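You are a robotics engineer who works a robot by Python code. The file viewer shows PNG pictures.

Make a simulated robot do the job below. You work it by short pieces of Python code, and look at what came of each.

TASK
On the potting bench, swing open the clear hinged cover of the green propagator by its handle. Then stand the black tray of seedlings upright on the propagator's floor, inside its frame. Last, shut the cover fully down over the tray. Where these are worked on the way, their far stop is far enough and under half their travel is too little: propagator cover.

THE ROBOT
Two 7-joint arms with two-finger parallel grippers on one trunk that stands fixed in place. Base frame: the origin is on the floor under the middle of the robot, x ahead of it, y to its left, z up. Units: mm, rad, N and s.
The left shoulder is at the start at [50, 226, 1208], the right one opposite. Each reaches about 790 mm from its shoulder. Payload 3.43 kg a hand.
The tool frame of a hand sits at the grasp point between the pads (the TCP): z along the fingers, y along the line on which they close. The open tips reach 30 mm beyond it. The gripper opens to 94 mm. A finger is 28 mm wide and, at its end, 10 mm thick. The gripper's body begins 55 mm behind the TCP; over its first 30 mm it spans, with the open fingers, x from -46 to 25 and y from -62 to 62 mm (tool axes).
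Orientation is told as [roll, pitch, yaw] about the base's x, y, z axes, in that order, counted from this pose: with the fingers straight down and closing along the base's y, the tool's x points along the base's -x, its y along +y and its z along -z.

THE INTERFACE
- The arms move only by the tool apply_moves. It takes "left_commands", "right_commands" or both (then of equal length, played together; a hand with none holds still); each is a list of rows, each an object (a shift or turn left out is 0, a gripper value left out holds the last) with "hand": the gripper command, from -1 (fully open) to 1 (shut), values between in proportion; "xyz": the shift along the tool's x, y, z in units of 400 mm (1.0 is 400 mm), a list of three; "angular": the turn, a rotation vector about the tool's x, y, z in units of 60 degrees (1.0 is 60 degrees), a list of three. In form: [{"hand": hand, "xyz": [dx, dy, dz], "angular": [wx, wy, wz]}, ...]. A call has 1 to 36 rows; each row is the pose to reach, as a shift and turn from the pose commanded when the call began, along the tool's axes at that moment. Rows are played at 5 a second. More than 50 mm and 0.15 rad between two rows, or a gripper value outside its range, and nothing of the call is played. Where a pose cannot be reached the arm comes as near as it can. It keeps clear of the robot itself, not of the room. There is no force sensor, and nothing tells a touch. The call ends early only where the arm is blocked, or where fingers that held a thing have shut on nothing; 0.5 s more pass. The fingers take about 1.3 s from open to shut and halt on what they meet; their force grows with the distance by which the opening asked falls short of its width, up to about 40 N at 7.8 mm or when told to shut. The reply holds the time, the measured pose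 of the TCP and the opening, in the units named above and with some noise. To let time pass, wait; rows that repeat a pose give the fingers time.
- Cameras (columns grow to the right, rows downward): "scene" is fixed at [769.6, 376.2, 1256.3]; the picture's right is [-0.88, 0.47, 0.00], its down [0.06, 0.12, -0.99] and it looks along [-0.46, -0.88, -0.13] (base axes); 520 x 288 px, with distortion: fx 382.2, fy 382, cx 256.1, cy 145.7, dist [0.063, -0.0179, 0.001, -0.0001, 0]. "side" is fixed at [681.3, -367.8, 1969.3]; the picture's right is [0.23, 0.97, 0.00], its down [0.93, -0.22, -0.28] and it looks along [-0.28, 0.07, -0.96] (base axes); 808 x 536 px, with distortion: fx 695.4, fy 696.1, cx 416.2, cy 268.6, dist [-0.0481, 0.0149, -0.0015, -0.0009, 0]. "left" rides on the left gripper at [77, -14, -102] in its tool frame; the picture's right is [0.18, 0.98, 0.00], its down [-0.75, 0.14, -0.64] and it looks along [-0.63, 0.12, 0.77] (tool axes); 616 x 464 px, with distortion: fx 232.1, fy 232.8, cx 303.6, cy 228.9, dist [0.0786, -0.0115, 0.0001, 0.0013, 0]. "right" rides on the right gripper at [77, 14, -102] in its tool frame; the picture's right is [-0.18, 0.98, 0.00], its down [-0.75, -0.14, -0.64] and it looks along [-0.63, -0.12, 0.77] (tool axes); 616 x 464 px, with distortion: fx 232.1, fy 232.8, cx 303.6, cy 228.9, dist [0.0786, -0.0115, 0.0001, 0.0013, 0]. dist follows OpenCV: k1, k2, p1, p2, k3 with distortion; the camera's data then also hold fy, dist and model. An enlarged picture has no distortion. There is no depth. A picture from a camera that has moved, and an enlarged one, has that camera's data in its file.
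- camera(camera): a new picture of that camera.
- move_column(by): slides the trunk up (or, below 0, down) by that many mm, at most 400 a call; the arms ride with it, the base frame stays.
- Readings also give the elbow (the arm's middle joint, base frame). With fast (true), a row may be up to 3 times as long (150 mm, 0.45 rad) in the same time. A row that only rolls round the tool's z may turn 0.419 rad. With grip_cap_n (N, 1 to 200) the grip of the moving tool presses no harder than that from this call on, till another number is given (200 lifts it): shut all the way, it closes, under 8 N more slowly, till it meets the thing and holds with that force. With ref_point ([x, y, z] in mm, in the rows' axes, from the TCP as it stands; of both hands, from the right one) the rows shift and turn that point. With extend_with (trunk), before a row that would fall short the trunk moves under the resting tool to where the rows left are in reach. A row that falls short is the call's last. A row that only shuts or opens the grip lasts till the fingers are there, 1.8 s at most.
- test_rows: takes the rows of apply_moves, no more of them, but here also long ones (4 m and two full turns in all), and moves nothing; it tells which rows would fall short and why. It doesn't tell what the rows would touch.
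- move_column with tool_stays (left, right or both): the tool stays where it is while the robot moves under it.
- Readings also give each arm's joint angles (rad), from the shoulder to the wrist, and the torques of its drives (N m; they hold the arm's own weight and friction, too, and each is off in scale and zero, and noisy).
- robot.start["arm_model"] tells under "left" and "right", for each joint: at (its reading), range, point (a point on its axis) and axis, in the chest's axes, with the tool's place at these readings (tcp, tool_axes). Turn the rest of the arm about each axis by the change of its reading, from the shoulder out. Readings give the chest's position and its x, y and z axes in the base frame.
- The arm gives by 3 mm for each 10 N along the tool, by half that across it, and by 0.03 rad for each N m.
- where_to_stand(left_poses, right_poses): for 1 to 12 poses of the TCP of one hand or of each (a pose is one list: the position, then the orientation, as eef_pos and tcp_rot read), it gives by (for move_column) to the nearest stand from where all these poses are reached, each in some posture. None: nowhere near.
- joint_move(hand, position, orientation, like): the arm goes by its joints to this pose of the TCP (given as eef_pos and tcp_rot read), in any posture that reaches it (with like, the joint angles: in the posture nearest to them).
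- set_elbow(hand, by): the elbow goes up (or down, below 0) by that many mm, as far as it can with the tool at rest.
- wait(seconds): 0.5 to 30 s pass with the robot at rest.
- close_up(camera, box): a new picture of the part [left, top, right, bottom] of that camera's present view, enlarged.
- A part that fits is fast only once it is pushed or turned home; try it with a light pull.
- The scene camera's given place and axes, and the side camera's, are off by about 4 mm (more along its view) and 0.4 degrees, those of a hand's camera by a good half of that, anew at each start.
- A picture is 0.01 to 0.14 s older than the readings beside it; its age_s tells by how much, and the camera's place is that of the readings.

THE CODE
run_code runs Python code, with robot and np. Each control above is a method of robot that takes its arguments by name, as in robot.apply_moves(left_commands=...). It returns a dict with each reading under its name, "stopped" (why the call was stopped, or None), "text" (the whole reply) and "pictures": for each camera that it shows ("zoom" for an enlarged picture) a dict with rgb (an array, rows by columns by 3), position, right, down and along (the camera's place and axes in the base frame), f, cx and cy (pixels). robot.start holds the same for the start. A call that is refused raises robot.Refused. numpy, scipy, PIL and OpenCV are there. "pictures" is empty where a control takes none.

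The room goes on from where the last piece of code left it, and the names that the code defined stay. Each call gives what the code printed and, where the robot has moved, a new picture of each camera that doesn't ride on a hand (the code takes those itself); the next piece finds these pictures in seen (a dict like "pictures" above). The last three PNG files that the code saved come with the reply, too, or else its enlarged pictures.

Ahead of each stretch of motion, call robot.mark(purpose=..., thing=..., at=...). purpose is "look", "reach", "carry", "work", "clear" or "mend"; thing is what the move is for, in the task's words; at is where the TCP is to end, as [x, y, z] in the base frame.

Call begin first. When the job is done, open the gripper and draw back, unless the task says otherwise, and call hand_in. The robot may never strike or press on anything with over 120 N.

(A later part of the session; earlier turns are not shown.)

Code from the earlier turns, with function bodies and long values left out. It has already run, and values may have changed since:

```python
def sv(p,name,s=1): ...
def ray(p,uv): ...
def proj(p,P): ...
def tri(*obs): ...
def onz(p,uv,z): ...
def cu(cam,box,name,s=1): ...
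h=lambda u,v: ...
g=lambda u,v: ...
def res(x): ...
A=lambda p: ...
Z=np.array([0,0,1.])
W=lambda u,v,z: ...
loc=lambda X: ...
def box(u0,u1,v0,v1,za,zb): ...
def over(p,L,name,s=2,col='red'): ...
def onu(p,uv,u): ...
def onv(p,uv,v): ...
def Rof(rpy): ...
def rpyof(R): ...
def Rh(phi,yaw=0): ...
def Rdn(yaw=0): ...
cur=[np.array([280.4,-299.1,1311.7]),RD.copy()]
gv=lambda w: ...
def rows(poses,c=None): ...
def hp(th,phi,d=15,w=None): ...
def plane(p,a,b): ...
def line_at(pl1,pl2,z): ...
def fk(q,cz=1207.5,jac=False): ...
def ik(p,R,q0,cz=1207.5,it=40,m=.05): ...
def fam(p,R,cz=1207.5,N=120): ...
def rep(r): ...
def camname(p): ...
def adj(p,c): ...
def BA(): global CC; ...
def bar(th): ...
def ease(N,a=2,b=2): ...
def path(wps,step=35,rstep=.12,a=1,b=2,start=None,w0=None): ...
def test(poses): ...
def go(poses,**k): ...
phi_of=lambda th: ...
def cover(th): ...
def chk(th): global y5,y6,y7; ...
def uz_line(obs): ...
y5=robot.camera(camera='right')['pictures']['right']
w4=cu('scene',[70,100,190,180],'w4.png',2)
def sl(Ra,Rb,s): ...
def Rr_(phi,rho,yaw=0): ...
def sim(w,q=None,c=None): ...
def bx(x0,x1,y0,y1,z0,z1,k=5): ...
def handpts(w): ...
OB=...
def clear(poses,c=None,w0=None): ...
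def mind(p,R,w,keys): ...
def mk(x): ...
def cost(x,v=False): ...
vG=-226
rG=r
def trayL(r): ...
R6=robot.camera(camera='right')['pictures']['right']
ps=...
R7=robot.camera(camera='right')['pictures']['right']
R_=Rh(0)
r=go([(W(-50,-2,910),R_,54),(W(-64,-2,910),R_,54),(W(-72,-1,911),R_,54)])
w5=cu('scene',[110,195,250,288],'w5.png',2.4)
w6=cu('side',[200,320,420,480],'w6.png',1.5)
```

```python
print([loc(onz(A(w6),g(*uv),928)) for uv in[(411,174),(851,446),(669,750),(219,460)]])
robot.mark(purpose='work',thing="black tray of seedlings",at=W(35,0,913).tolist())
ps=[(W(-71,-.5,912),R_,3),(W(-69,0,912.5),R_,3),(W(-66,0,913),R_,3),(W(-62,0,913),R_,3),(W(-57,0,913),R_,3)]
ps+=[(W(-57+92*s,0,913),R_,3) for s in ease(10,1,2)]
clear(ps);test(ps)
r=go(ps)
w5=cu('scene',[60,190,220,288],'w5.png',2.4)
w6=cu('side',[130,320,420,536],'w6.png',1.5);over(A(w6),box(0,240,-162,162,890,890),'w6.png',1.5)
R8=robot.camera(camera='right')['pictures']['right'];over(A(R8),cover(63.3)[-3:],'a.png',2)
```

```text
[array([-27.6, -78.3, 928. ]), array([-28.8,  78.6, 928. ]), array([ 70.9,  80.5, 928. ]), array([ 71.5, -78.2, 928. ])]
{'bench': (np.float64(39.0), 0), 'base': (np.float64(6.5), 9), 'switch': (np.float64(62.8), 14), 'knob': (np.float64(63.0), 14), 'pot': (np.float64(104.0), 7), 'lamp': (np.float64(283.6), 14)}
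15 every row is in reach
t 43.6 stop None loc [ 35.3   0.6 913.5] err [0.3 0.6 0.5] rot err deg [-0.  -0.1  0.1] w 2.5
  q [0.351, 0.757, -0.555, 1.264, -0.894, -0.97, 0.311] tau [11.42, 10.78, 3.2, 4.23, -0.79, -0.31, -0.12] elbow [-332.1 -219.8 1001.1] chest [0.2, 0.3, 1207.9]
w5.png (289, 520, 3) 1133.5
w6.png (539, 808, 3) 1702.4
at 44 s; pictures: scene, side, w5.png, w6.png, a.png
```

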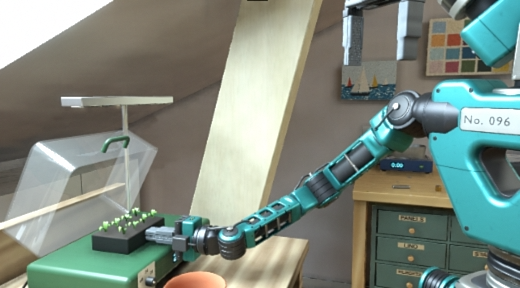

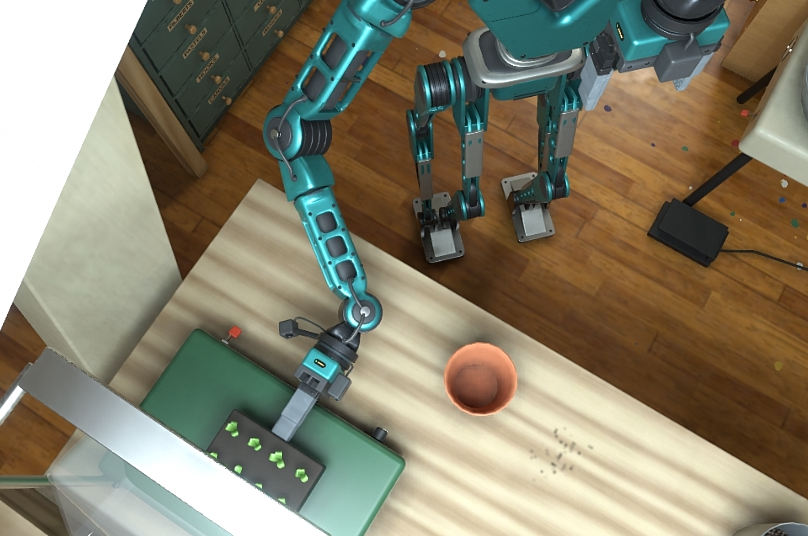

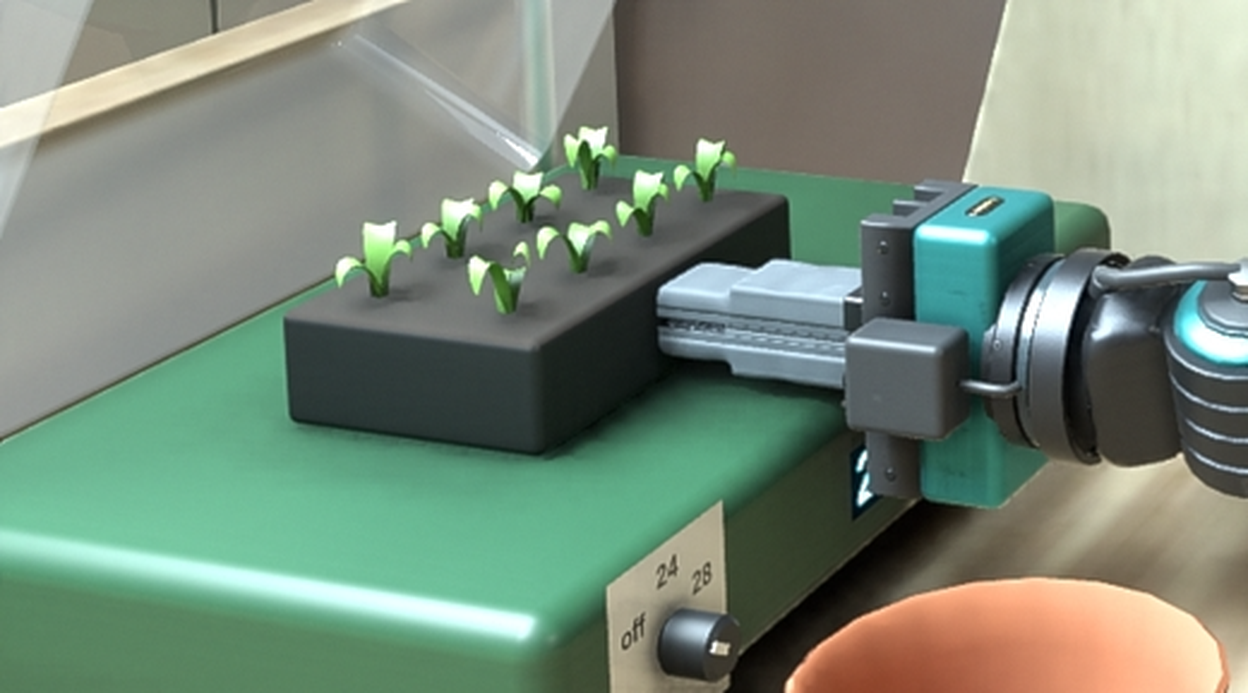

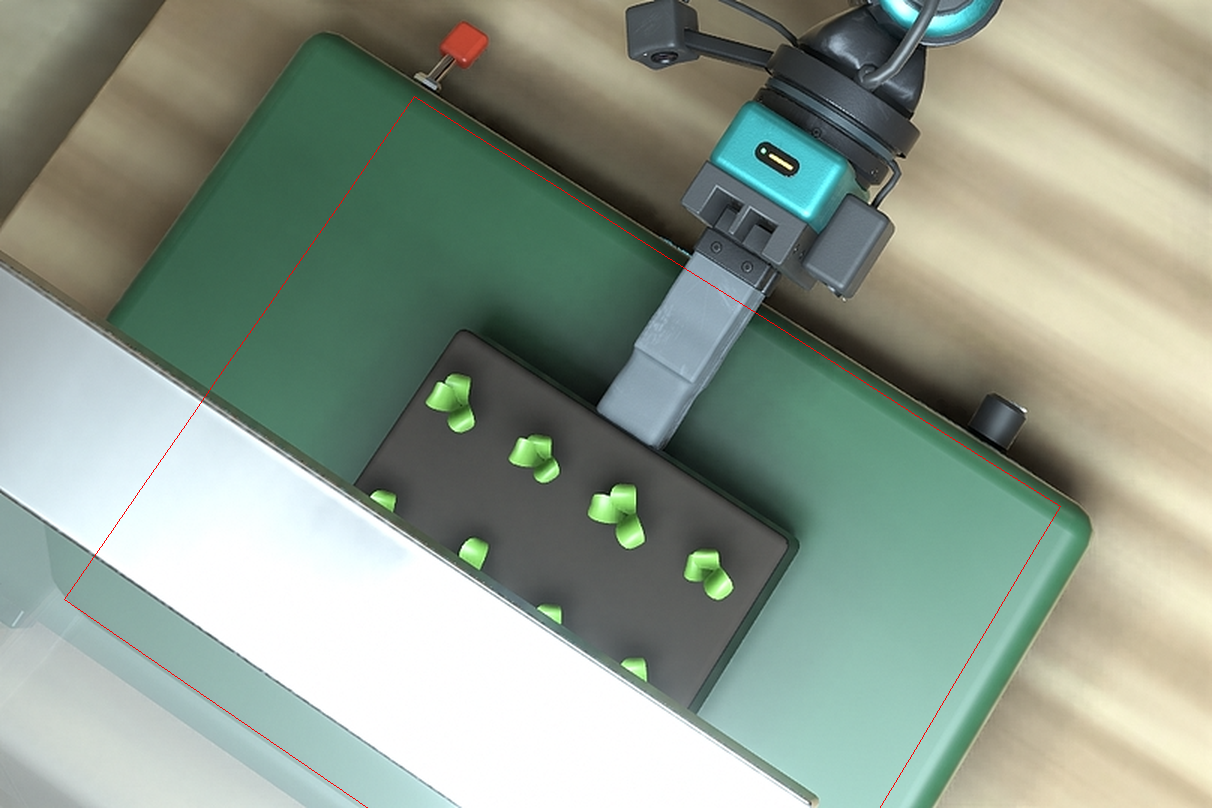

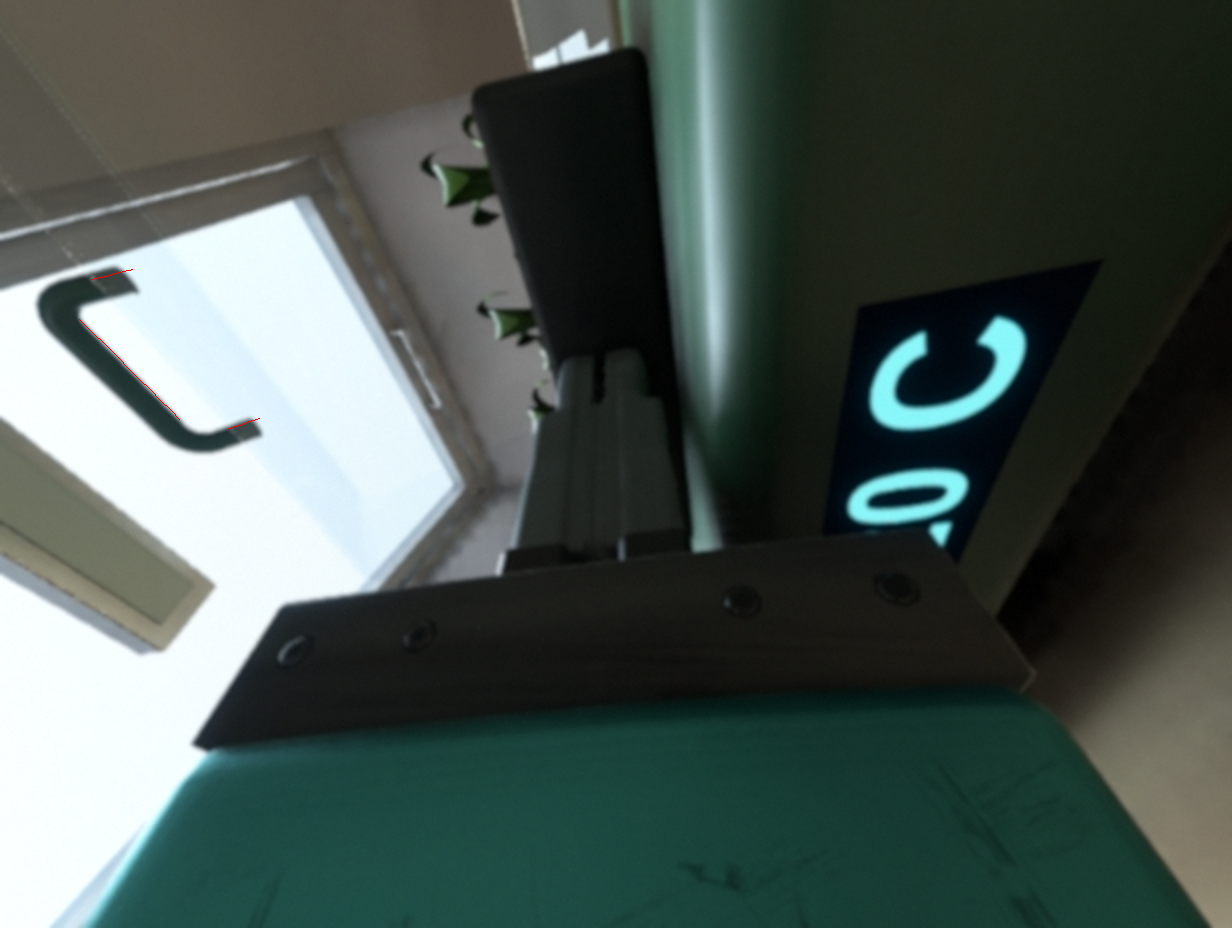

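```python
w7=cu('scene',[70,100,190,180],'w7.png',2);over(A(w7),cover(63.3)[-3:],'w7.png',2)
print('root B then',onv(A(w4),h(328,375),40),'root A by hand cam then',onv(A(y5),h(695,251),-39.8))
print('now hand cam',onv(A(R8),h(130,280),-39.8),onv(A(R8),h(257,427),39.8))
print('model',loc(cover(63.3)[-1][0]),loc(bar(63.3)))
```

```text
w7.png (289, 520, 3) 1382.0
root B then [ 151.3   40.  1117. ] root A by hand cam then [ 148.9  -39.8 1119.8]
now hand cam [ 137.7  -39.8 1103.1] [ 147.8   39.8 1113.5]
model [ 157.5  -40.  1118.2] [ 144.6    0.  1144.1]
at 44 s; pictures: w7.png
```

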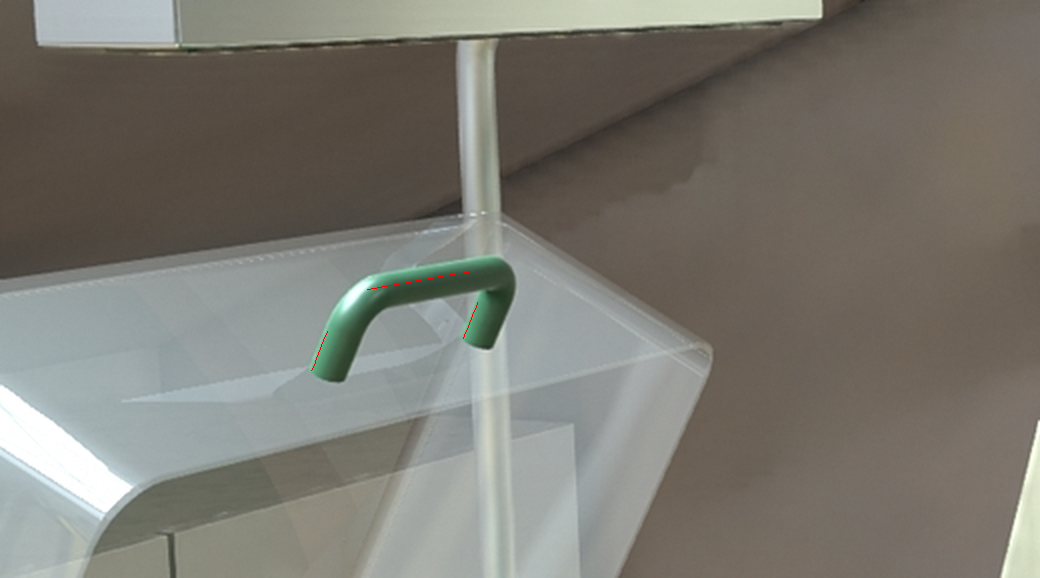

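```python
HU,HZ=239.7,892.
def bar(th):
    t=np.radians(th);a,b=-30.3-HU,919.5-HZ
    return W(HU+a*np.cos(t)+b*np.sin(t),0,HZ-a*np.sin(t)+b*np.cos(t))
print(loc(bar(62.4)))
gp=hp(62.4,-1,14,24)
ps=path([(W(24,0,935),Rh(0),3),(W(28,0,1000),Rh(0),24),(W(48,0,1115),Rh(-1),24),(W(85,0,1145.5),Rh(-1),24),(gp[0]+Z*.7,gp[1],24)],step=30,a=2,b=4,w0=3)
ps.append((ps[-1][0],ps[-1][1],0))
OB['edge']=(120,135,-162,162,1098,1110);OB['tray']=(66,165,-80,80,890,929);OB['seed']=(76,155,-76,76,929,957)
clear(ps);test(ps);print([loc(p)[[0,2]] for p,_,_ in ps])
robot.mark(purpose='reach',thing="handle of the propagator cover",at=gp[0].tolist())
r=go(ps,grip_cap_n=12)
w7=cu('scene',[70,100,190,180],'w7.png',2)
y5=cu('right',[220,100,400,300],'y5.png',1.5)
```

```text
[ 139.    0. 1144.]
{'bench': (np.float64(44.6), 0), 'base': (np.float64(10.6), 0), 'switch': (np.float64(64.4), 0), 'knob': (np.float64(64.5), 0), 'pot': (np.float64(112.0), 1), 'lamp': (np.float64(40.7), 12), 'edge': (np.float64(7.6), 12), 'tray': (np.float64(3.8), 0), 'seed': (np.float64(13.8), 0)}
14 every row is in reach
[array([ 29.4, 921.1]), array([ 24. , 939.7]), array([ 25.5, 969.4]), array([ 27.9, 999. ]), array([  30.7, 1028.6]), array([  34.3, 1058.1]), array([  39.6, 1087.3]), array([  48.3, 1115.7]), array([  67.3, 1138.2]), array([  89.3, 1145.5]), array([ 107.2, 1145.3]), array([ 119.1, 1144.8]), array([ 125. , 1144.5]), array([ 125. , 1144.5])]
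t 47.8 stop None loc [ 126.    -0.4 1144.7] err [ 1.  -0.4  0.2] rot err deg [-0.1  0.   0.6] w 12.1
  q [0.768, 0.899, -0.447, 1.295, -0.384, -0.855, -0.311] tau [13.03, 10.14, 3.4, 4.39, -1.01, 0.39, -0.34] elbow [-271.2 -202.4 1076.9] chest [-0.2, -0.0, 1206.6]
w7.png (289, 520, 3) 1382.0
y5.png (462, 616, 3) 546.9
at 48 s; pictures: scene, side, w7.png, y5.png
```

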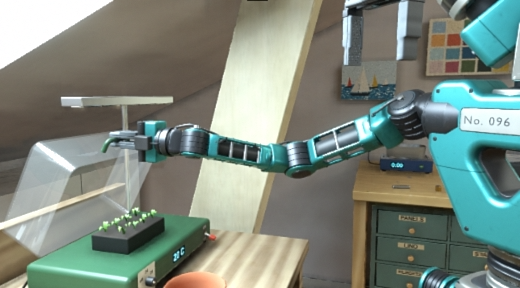

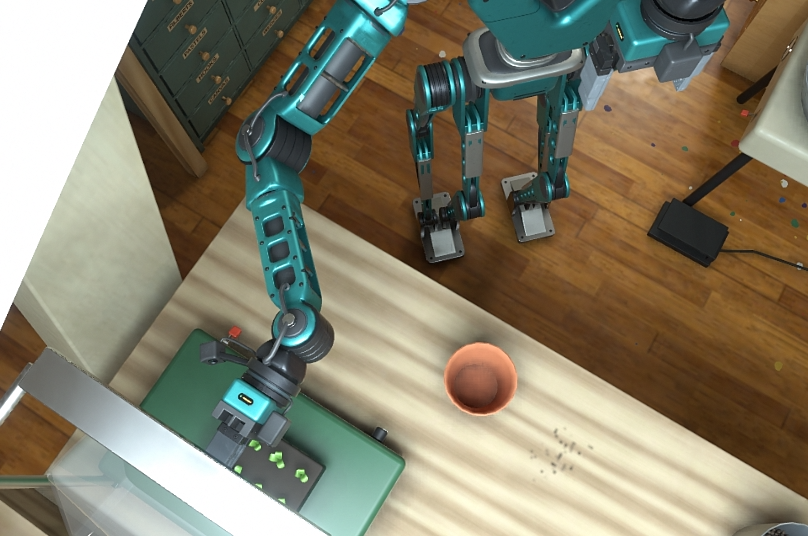

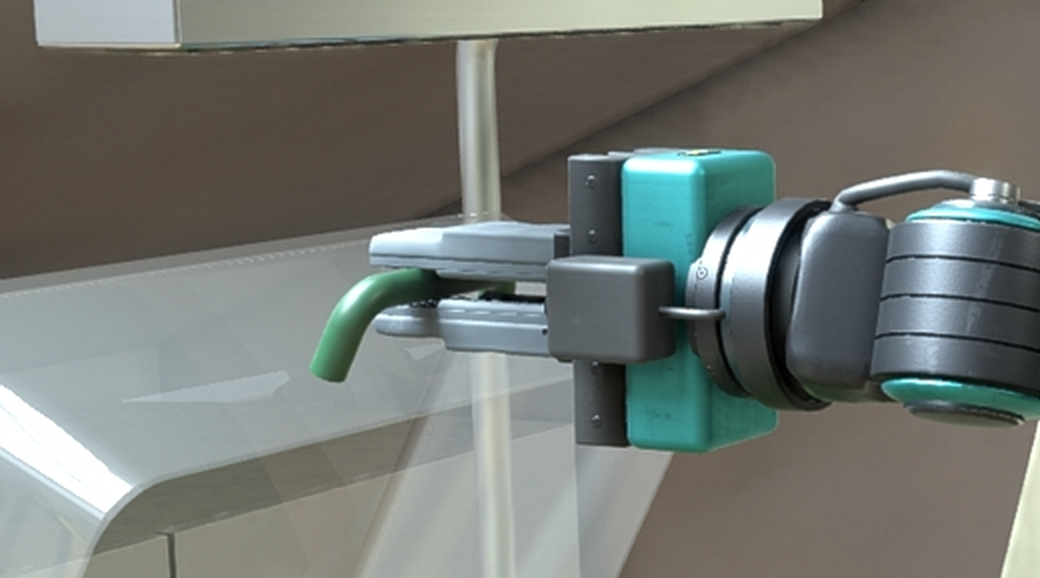

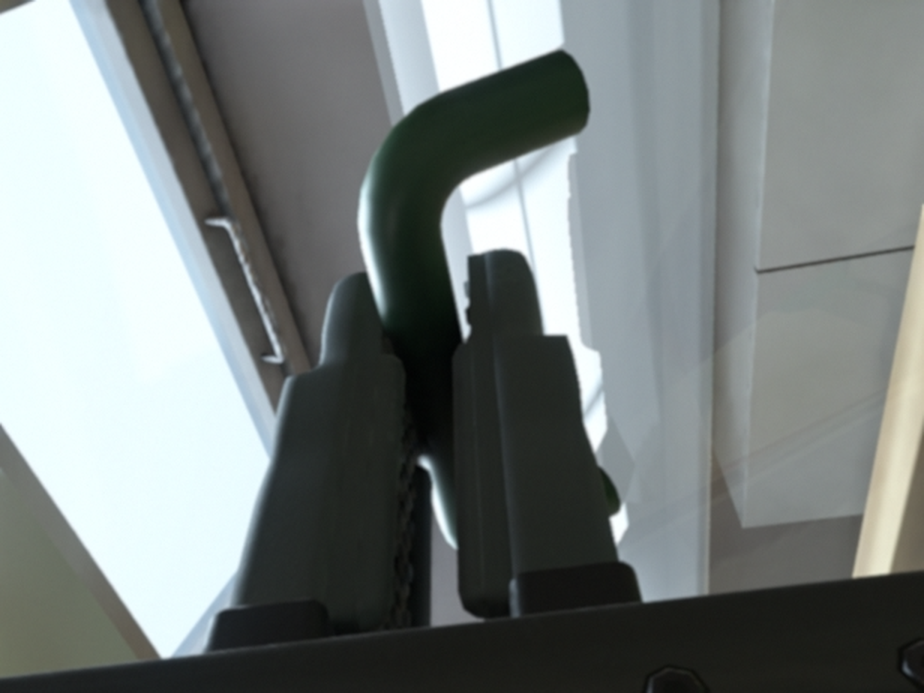

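```python
ps=[hp(62.4-62.8*s,-1+5*s,14+s) for s in ease(16,3,5)]
test(ps)
robot.mark(purpose='work',thing="propagator cover",at=ps[-1][0].tolist())
r=go(ps)
w8=cu('scene',[10,160,150,288],'w8.png',2)
y4=cu('scene',[130,190,250,270],'y4.png',2)
y5=cu('right',[220,120,400,300],'y5.png',1.5)
```

```text
16 every row is in reach
t 51.4 stop None loc [-44.9   0.1 920.1] err [0.5 0.1 1.4] rot err deg [ 0.2  0.1 -0.1] w 12.0
  q [0.161, 0.834, -0.541, 1.644, -0.768, -1.201, 0.178] tau [7.5, 8.96, 2.61, 3.66, -0.16, 0.13, -0.19] elbow [-349.  -262.   999.4] chest [-1.5, 0.3, 1207.0]
w8.png (289, 520, 3) 872.2
y4.png (289, 520, 3) 1389.0
y5.png (462, 616, 3) 605.2
at 51 s; pictures: scene, side, w8.png, y4.png, y5.png
```

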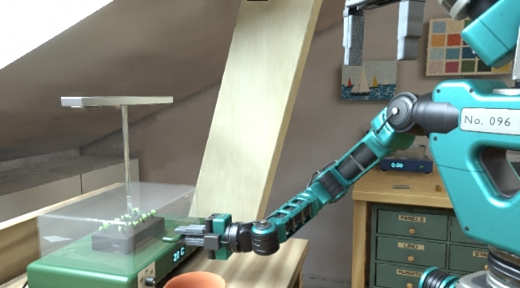

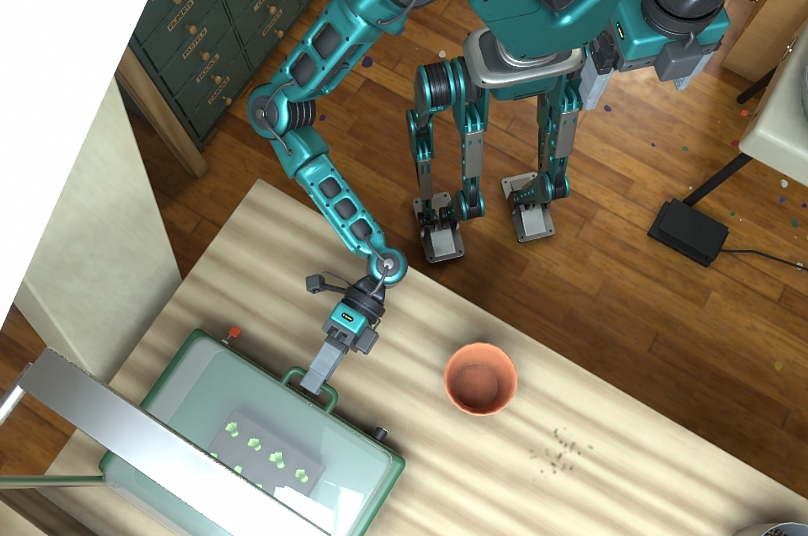

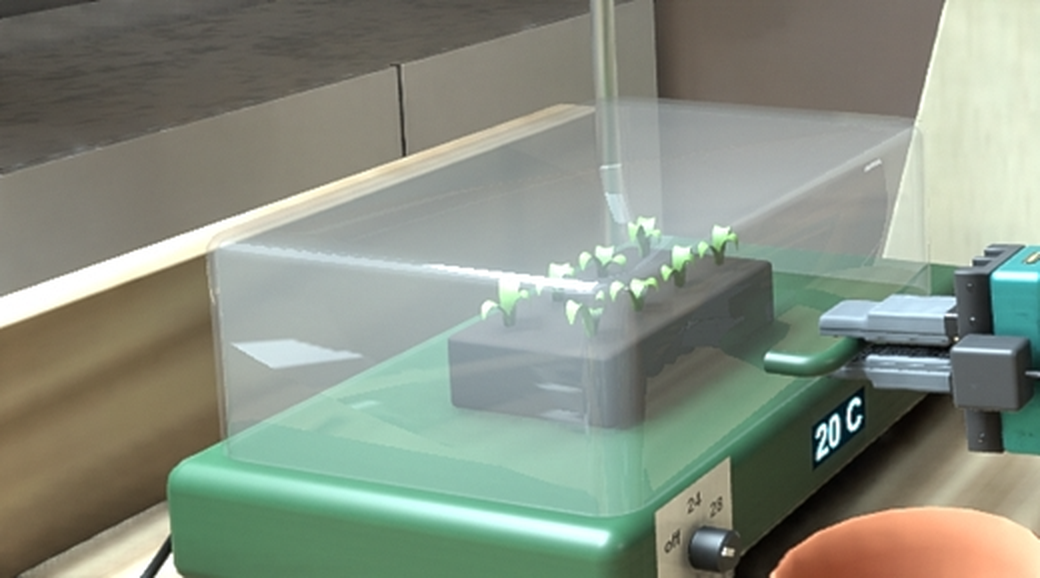

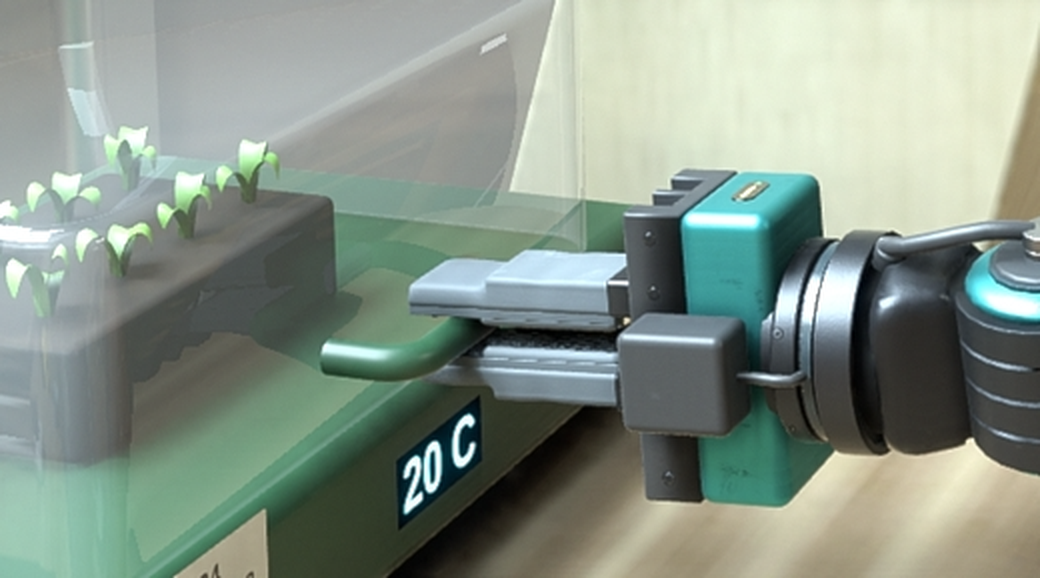

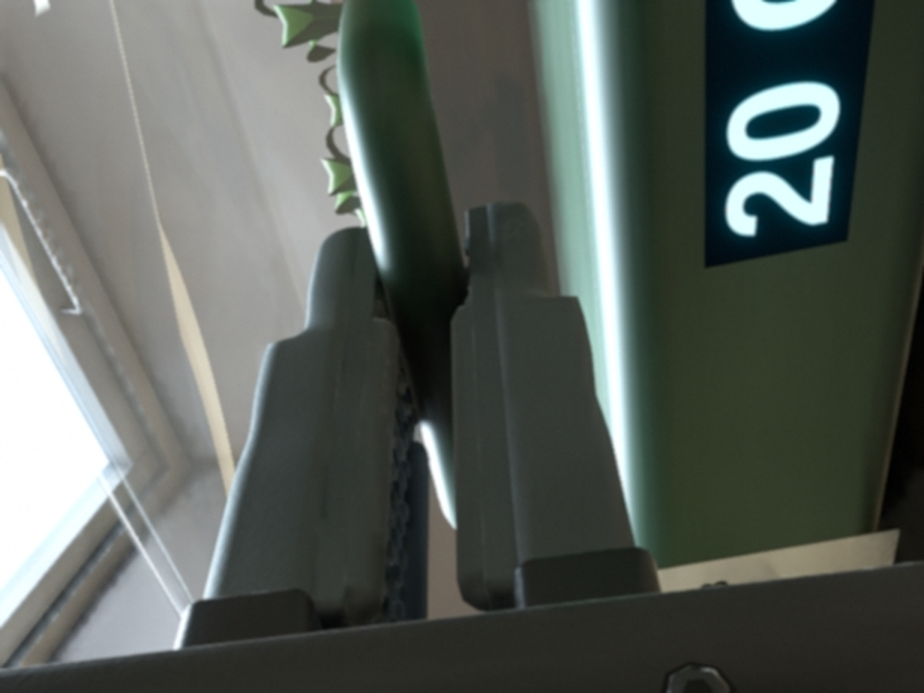

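```python
end=W(-150,-10,965)
robot.mark(purpose='clear',thing="propagator cover",at=end.tolist())
R_=cur[1]
ps=[(cur[0],R_,40)]+path([(W(-80,0,922),R_,55),(end,R_,94)],step=24,a=1,b=2,w0=40)
OB['bar']=(-37,0,-46,46,913,926);clear(ps);test(ps)
r=go(ps,grip_cap_n=200)
f1=cu('scene',[10,160,150,288],'f1.png',2)
f2=cu('scene',[120,170,240,288],'f2.png',2)
f3=cu('side',[130,310,420,536],'f3.png',1.5)
```

```text
{'bench': (np.float64(50.1), 0), 'base': (np.float64(12.4), 0), 'switch': (np.float64(115.4), 0), 'knob': (np.float64(91.7), 1), 'pot': (np.float64(104.0), 0), 'lamp': (np.float64(296.0), 7), 'edge': (np.float64(201.9), 0), 'tray': (np.float64(80.5), 0), 'seed': (np.float64(89.4), 0), 'bar': (np.float64(10.5), 0)}
8 every row is in reach
t 53.9 stop None loc [-150.3   -9.6  966.1] err [-0.3  0.4  1.1] rot err deg [-0.2  0.2 -0. ] w 93.4
  q [-0.035, 0.906, -0.532, 2.101, -0.778, -1.518, 0.052] tau [5.5, 9.77, 2.89, 4.56, -1.05, -0.06, -0.03] elbow [-368.4 -299.7 1011.2] chest [0.1, 0.2, 1207.4]
f1.png (289, 520, 3) 872.2
f2.png (289, 520, 3) 943.5
f3.png (539, 808, 3) 1628.1
at 54 s; pictures: scene, side, f1.png, f2.png, f3.png
```

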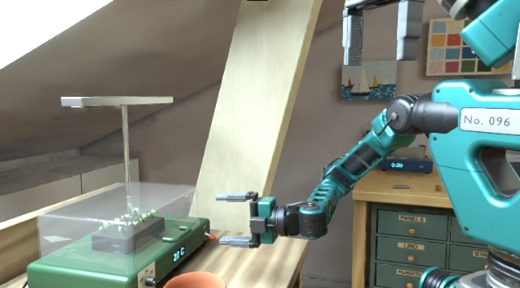

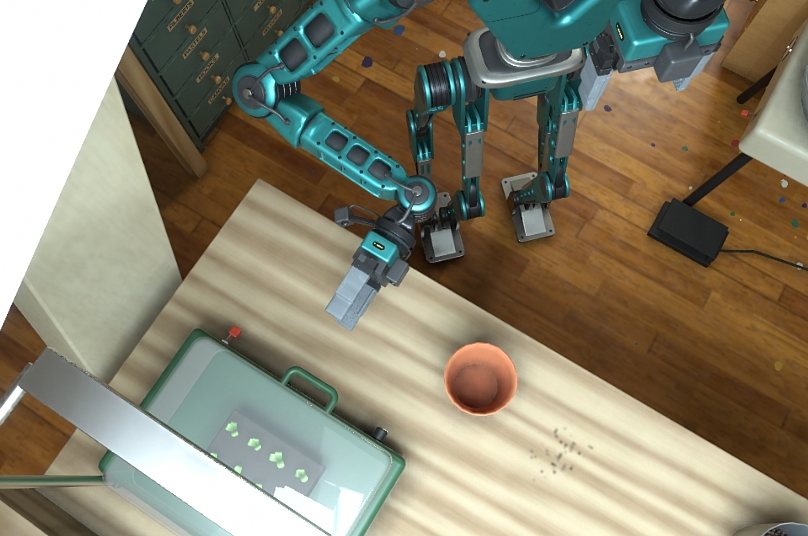

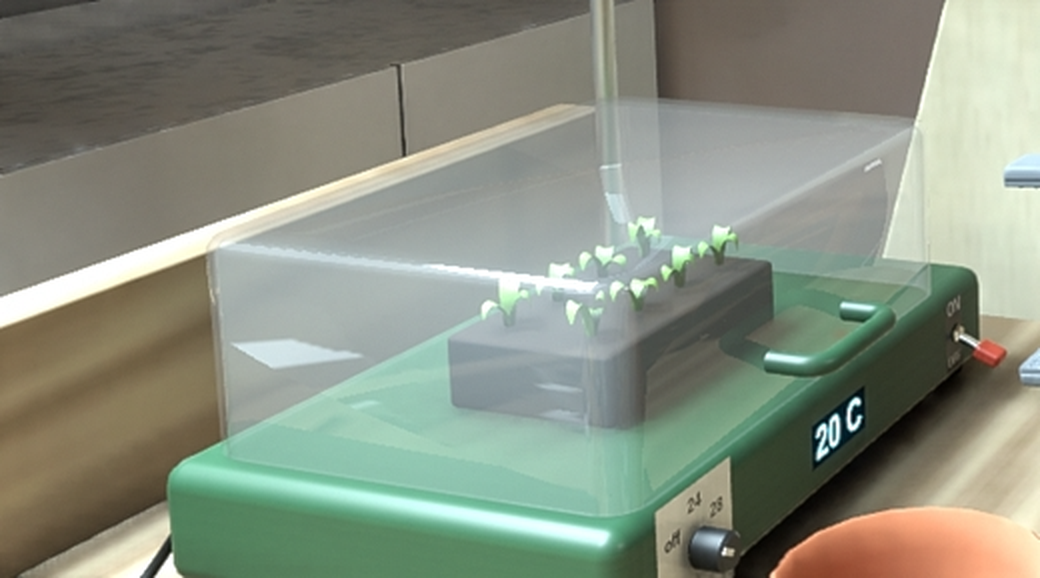

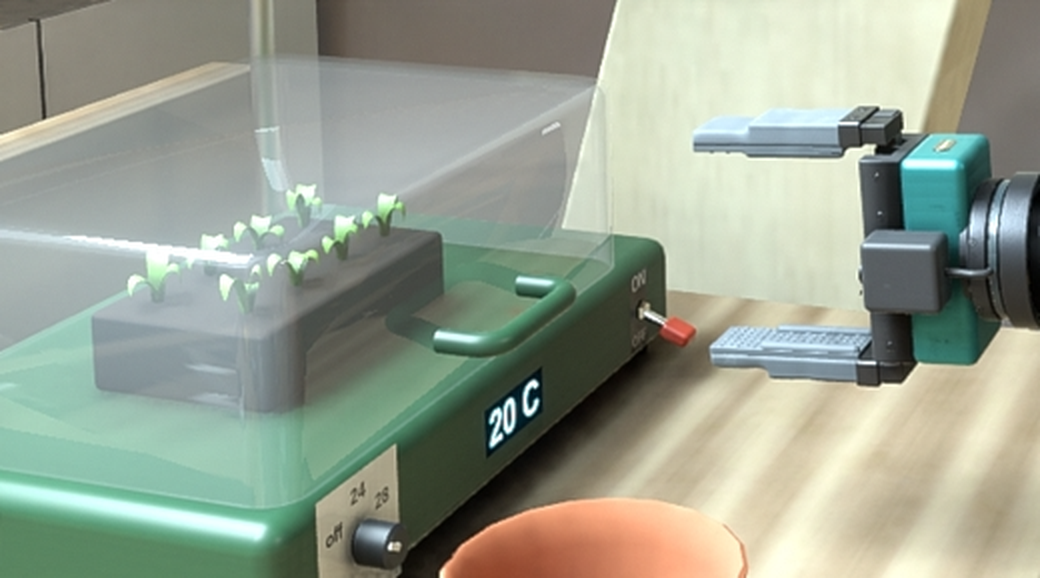

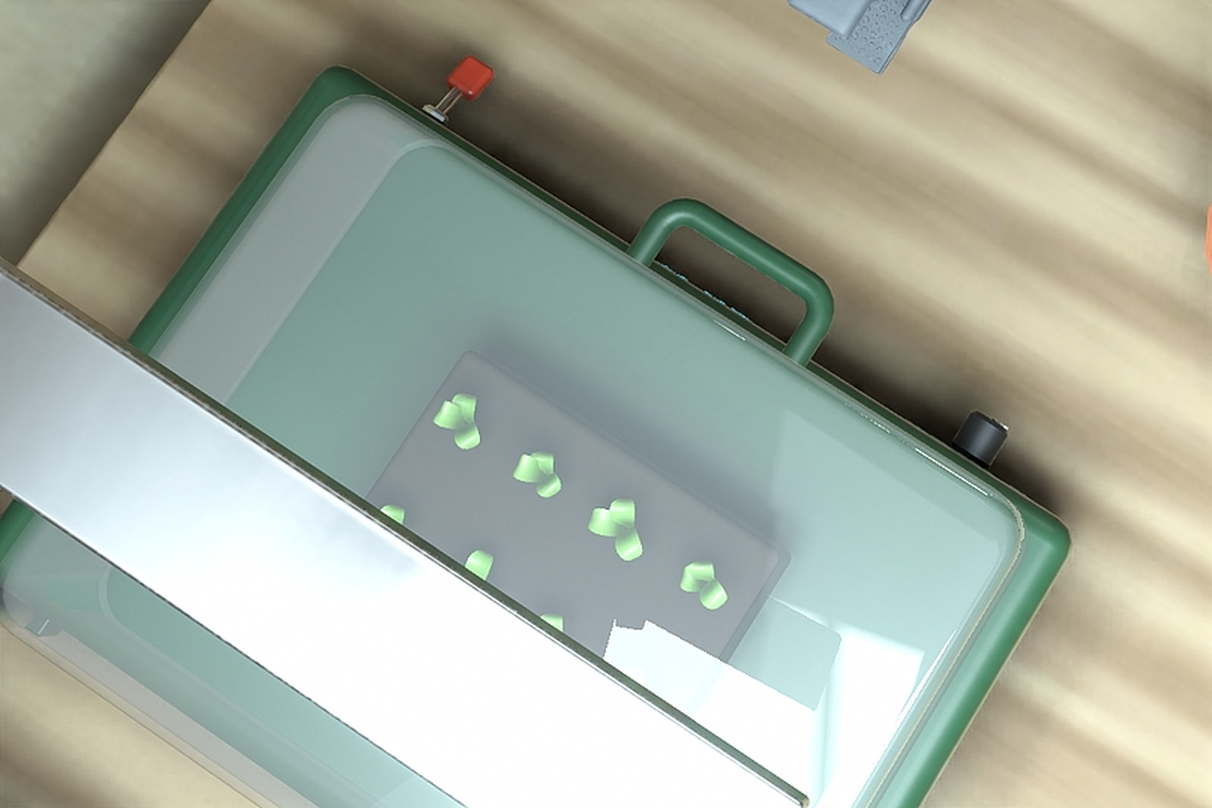

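Request:
hand_in()

```text
Handed in.
```

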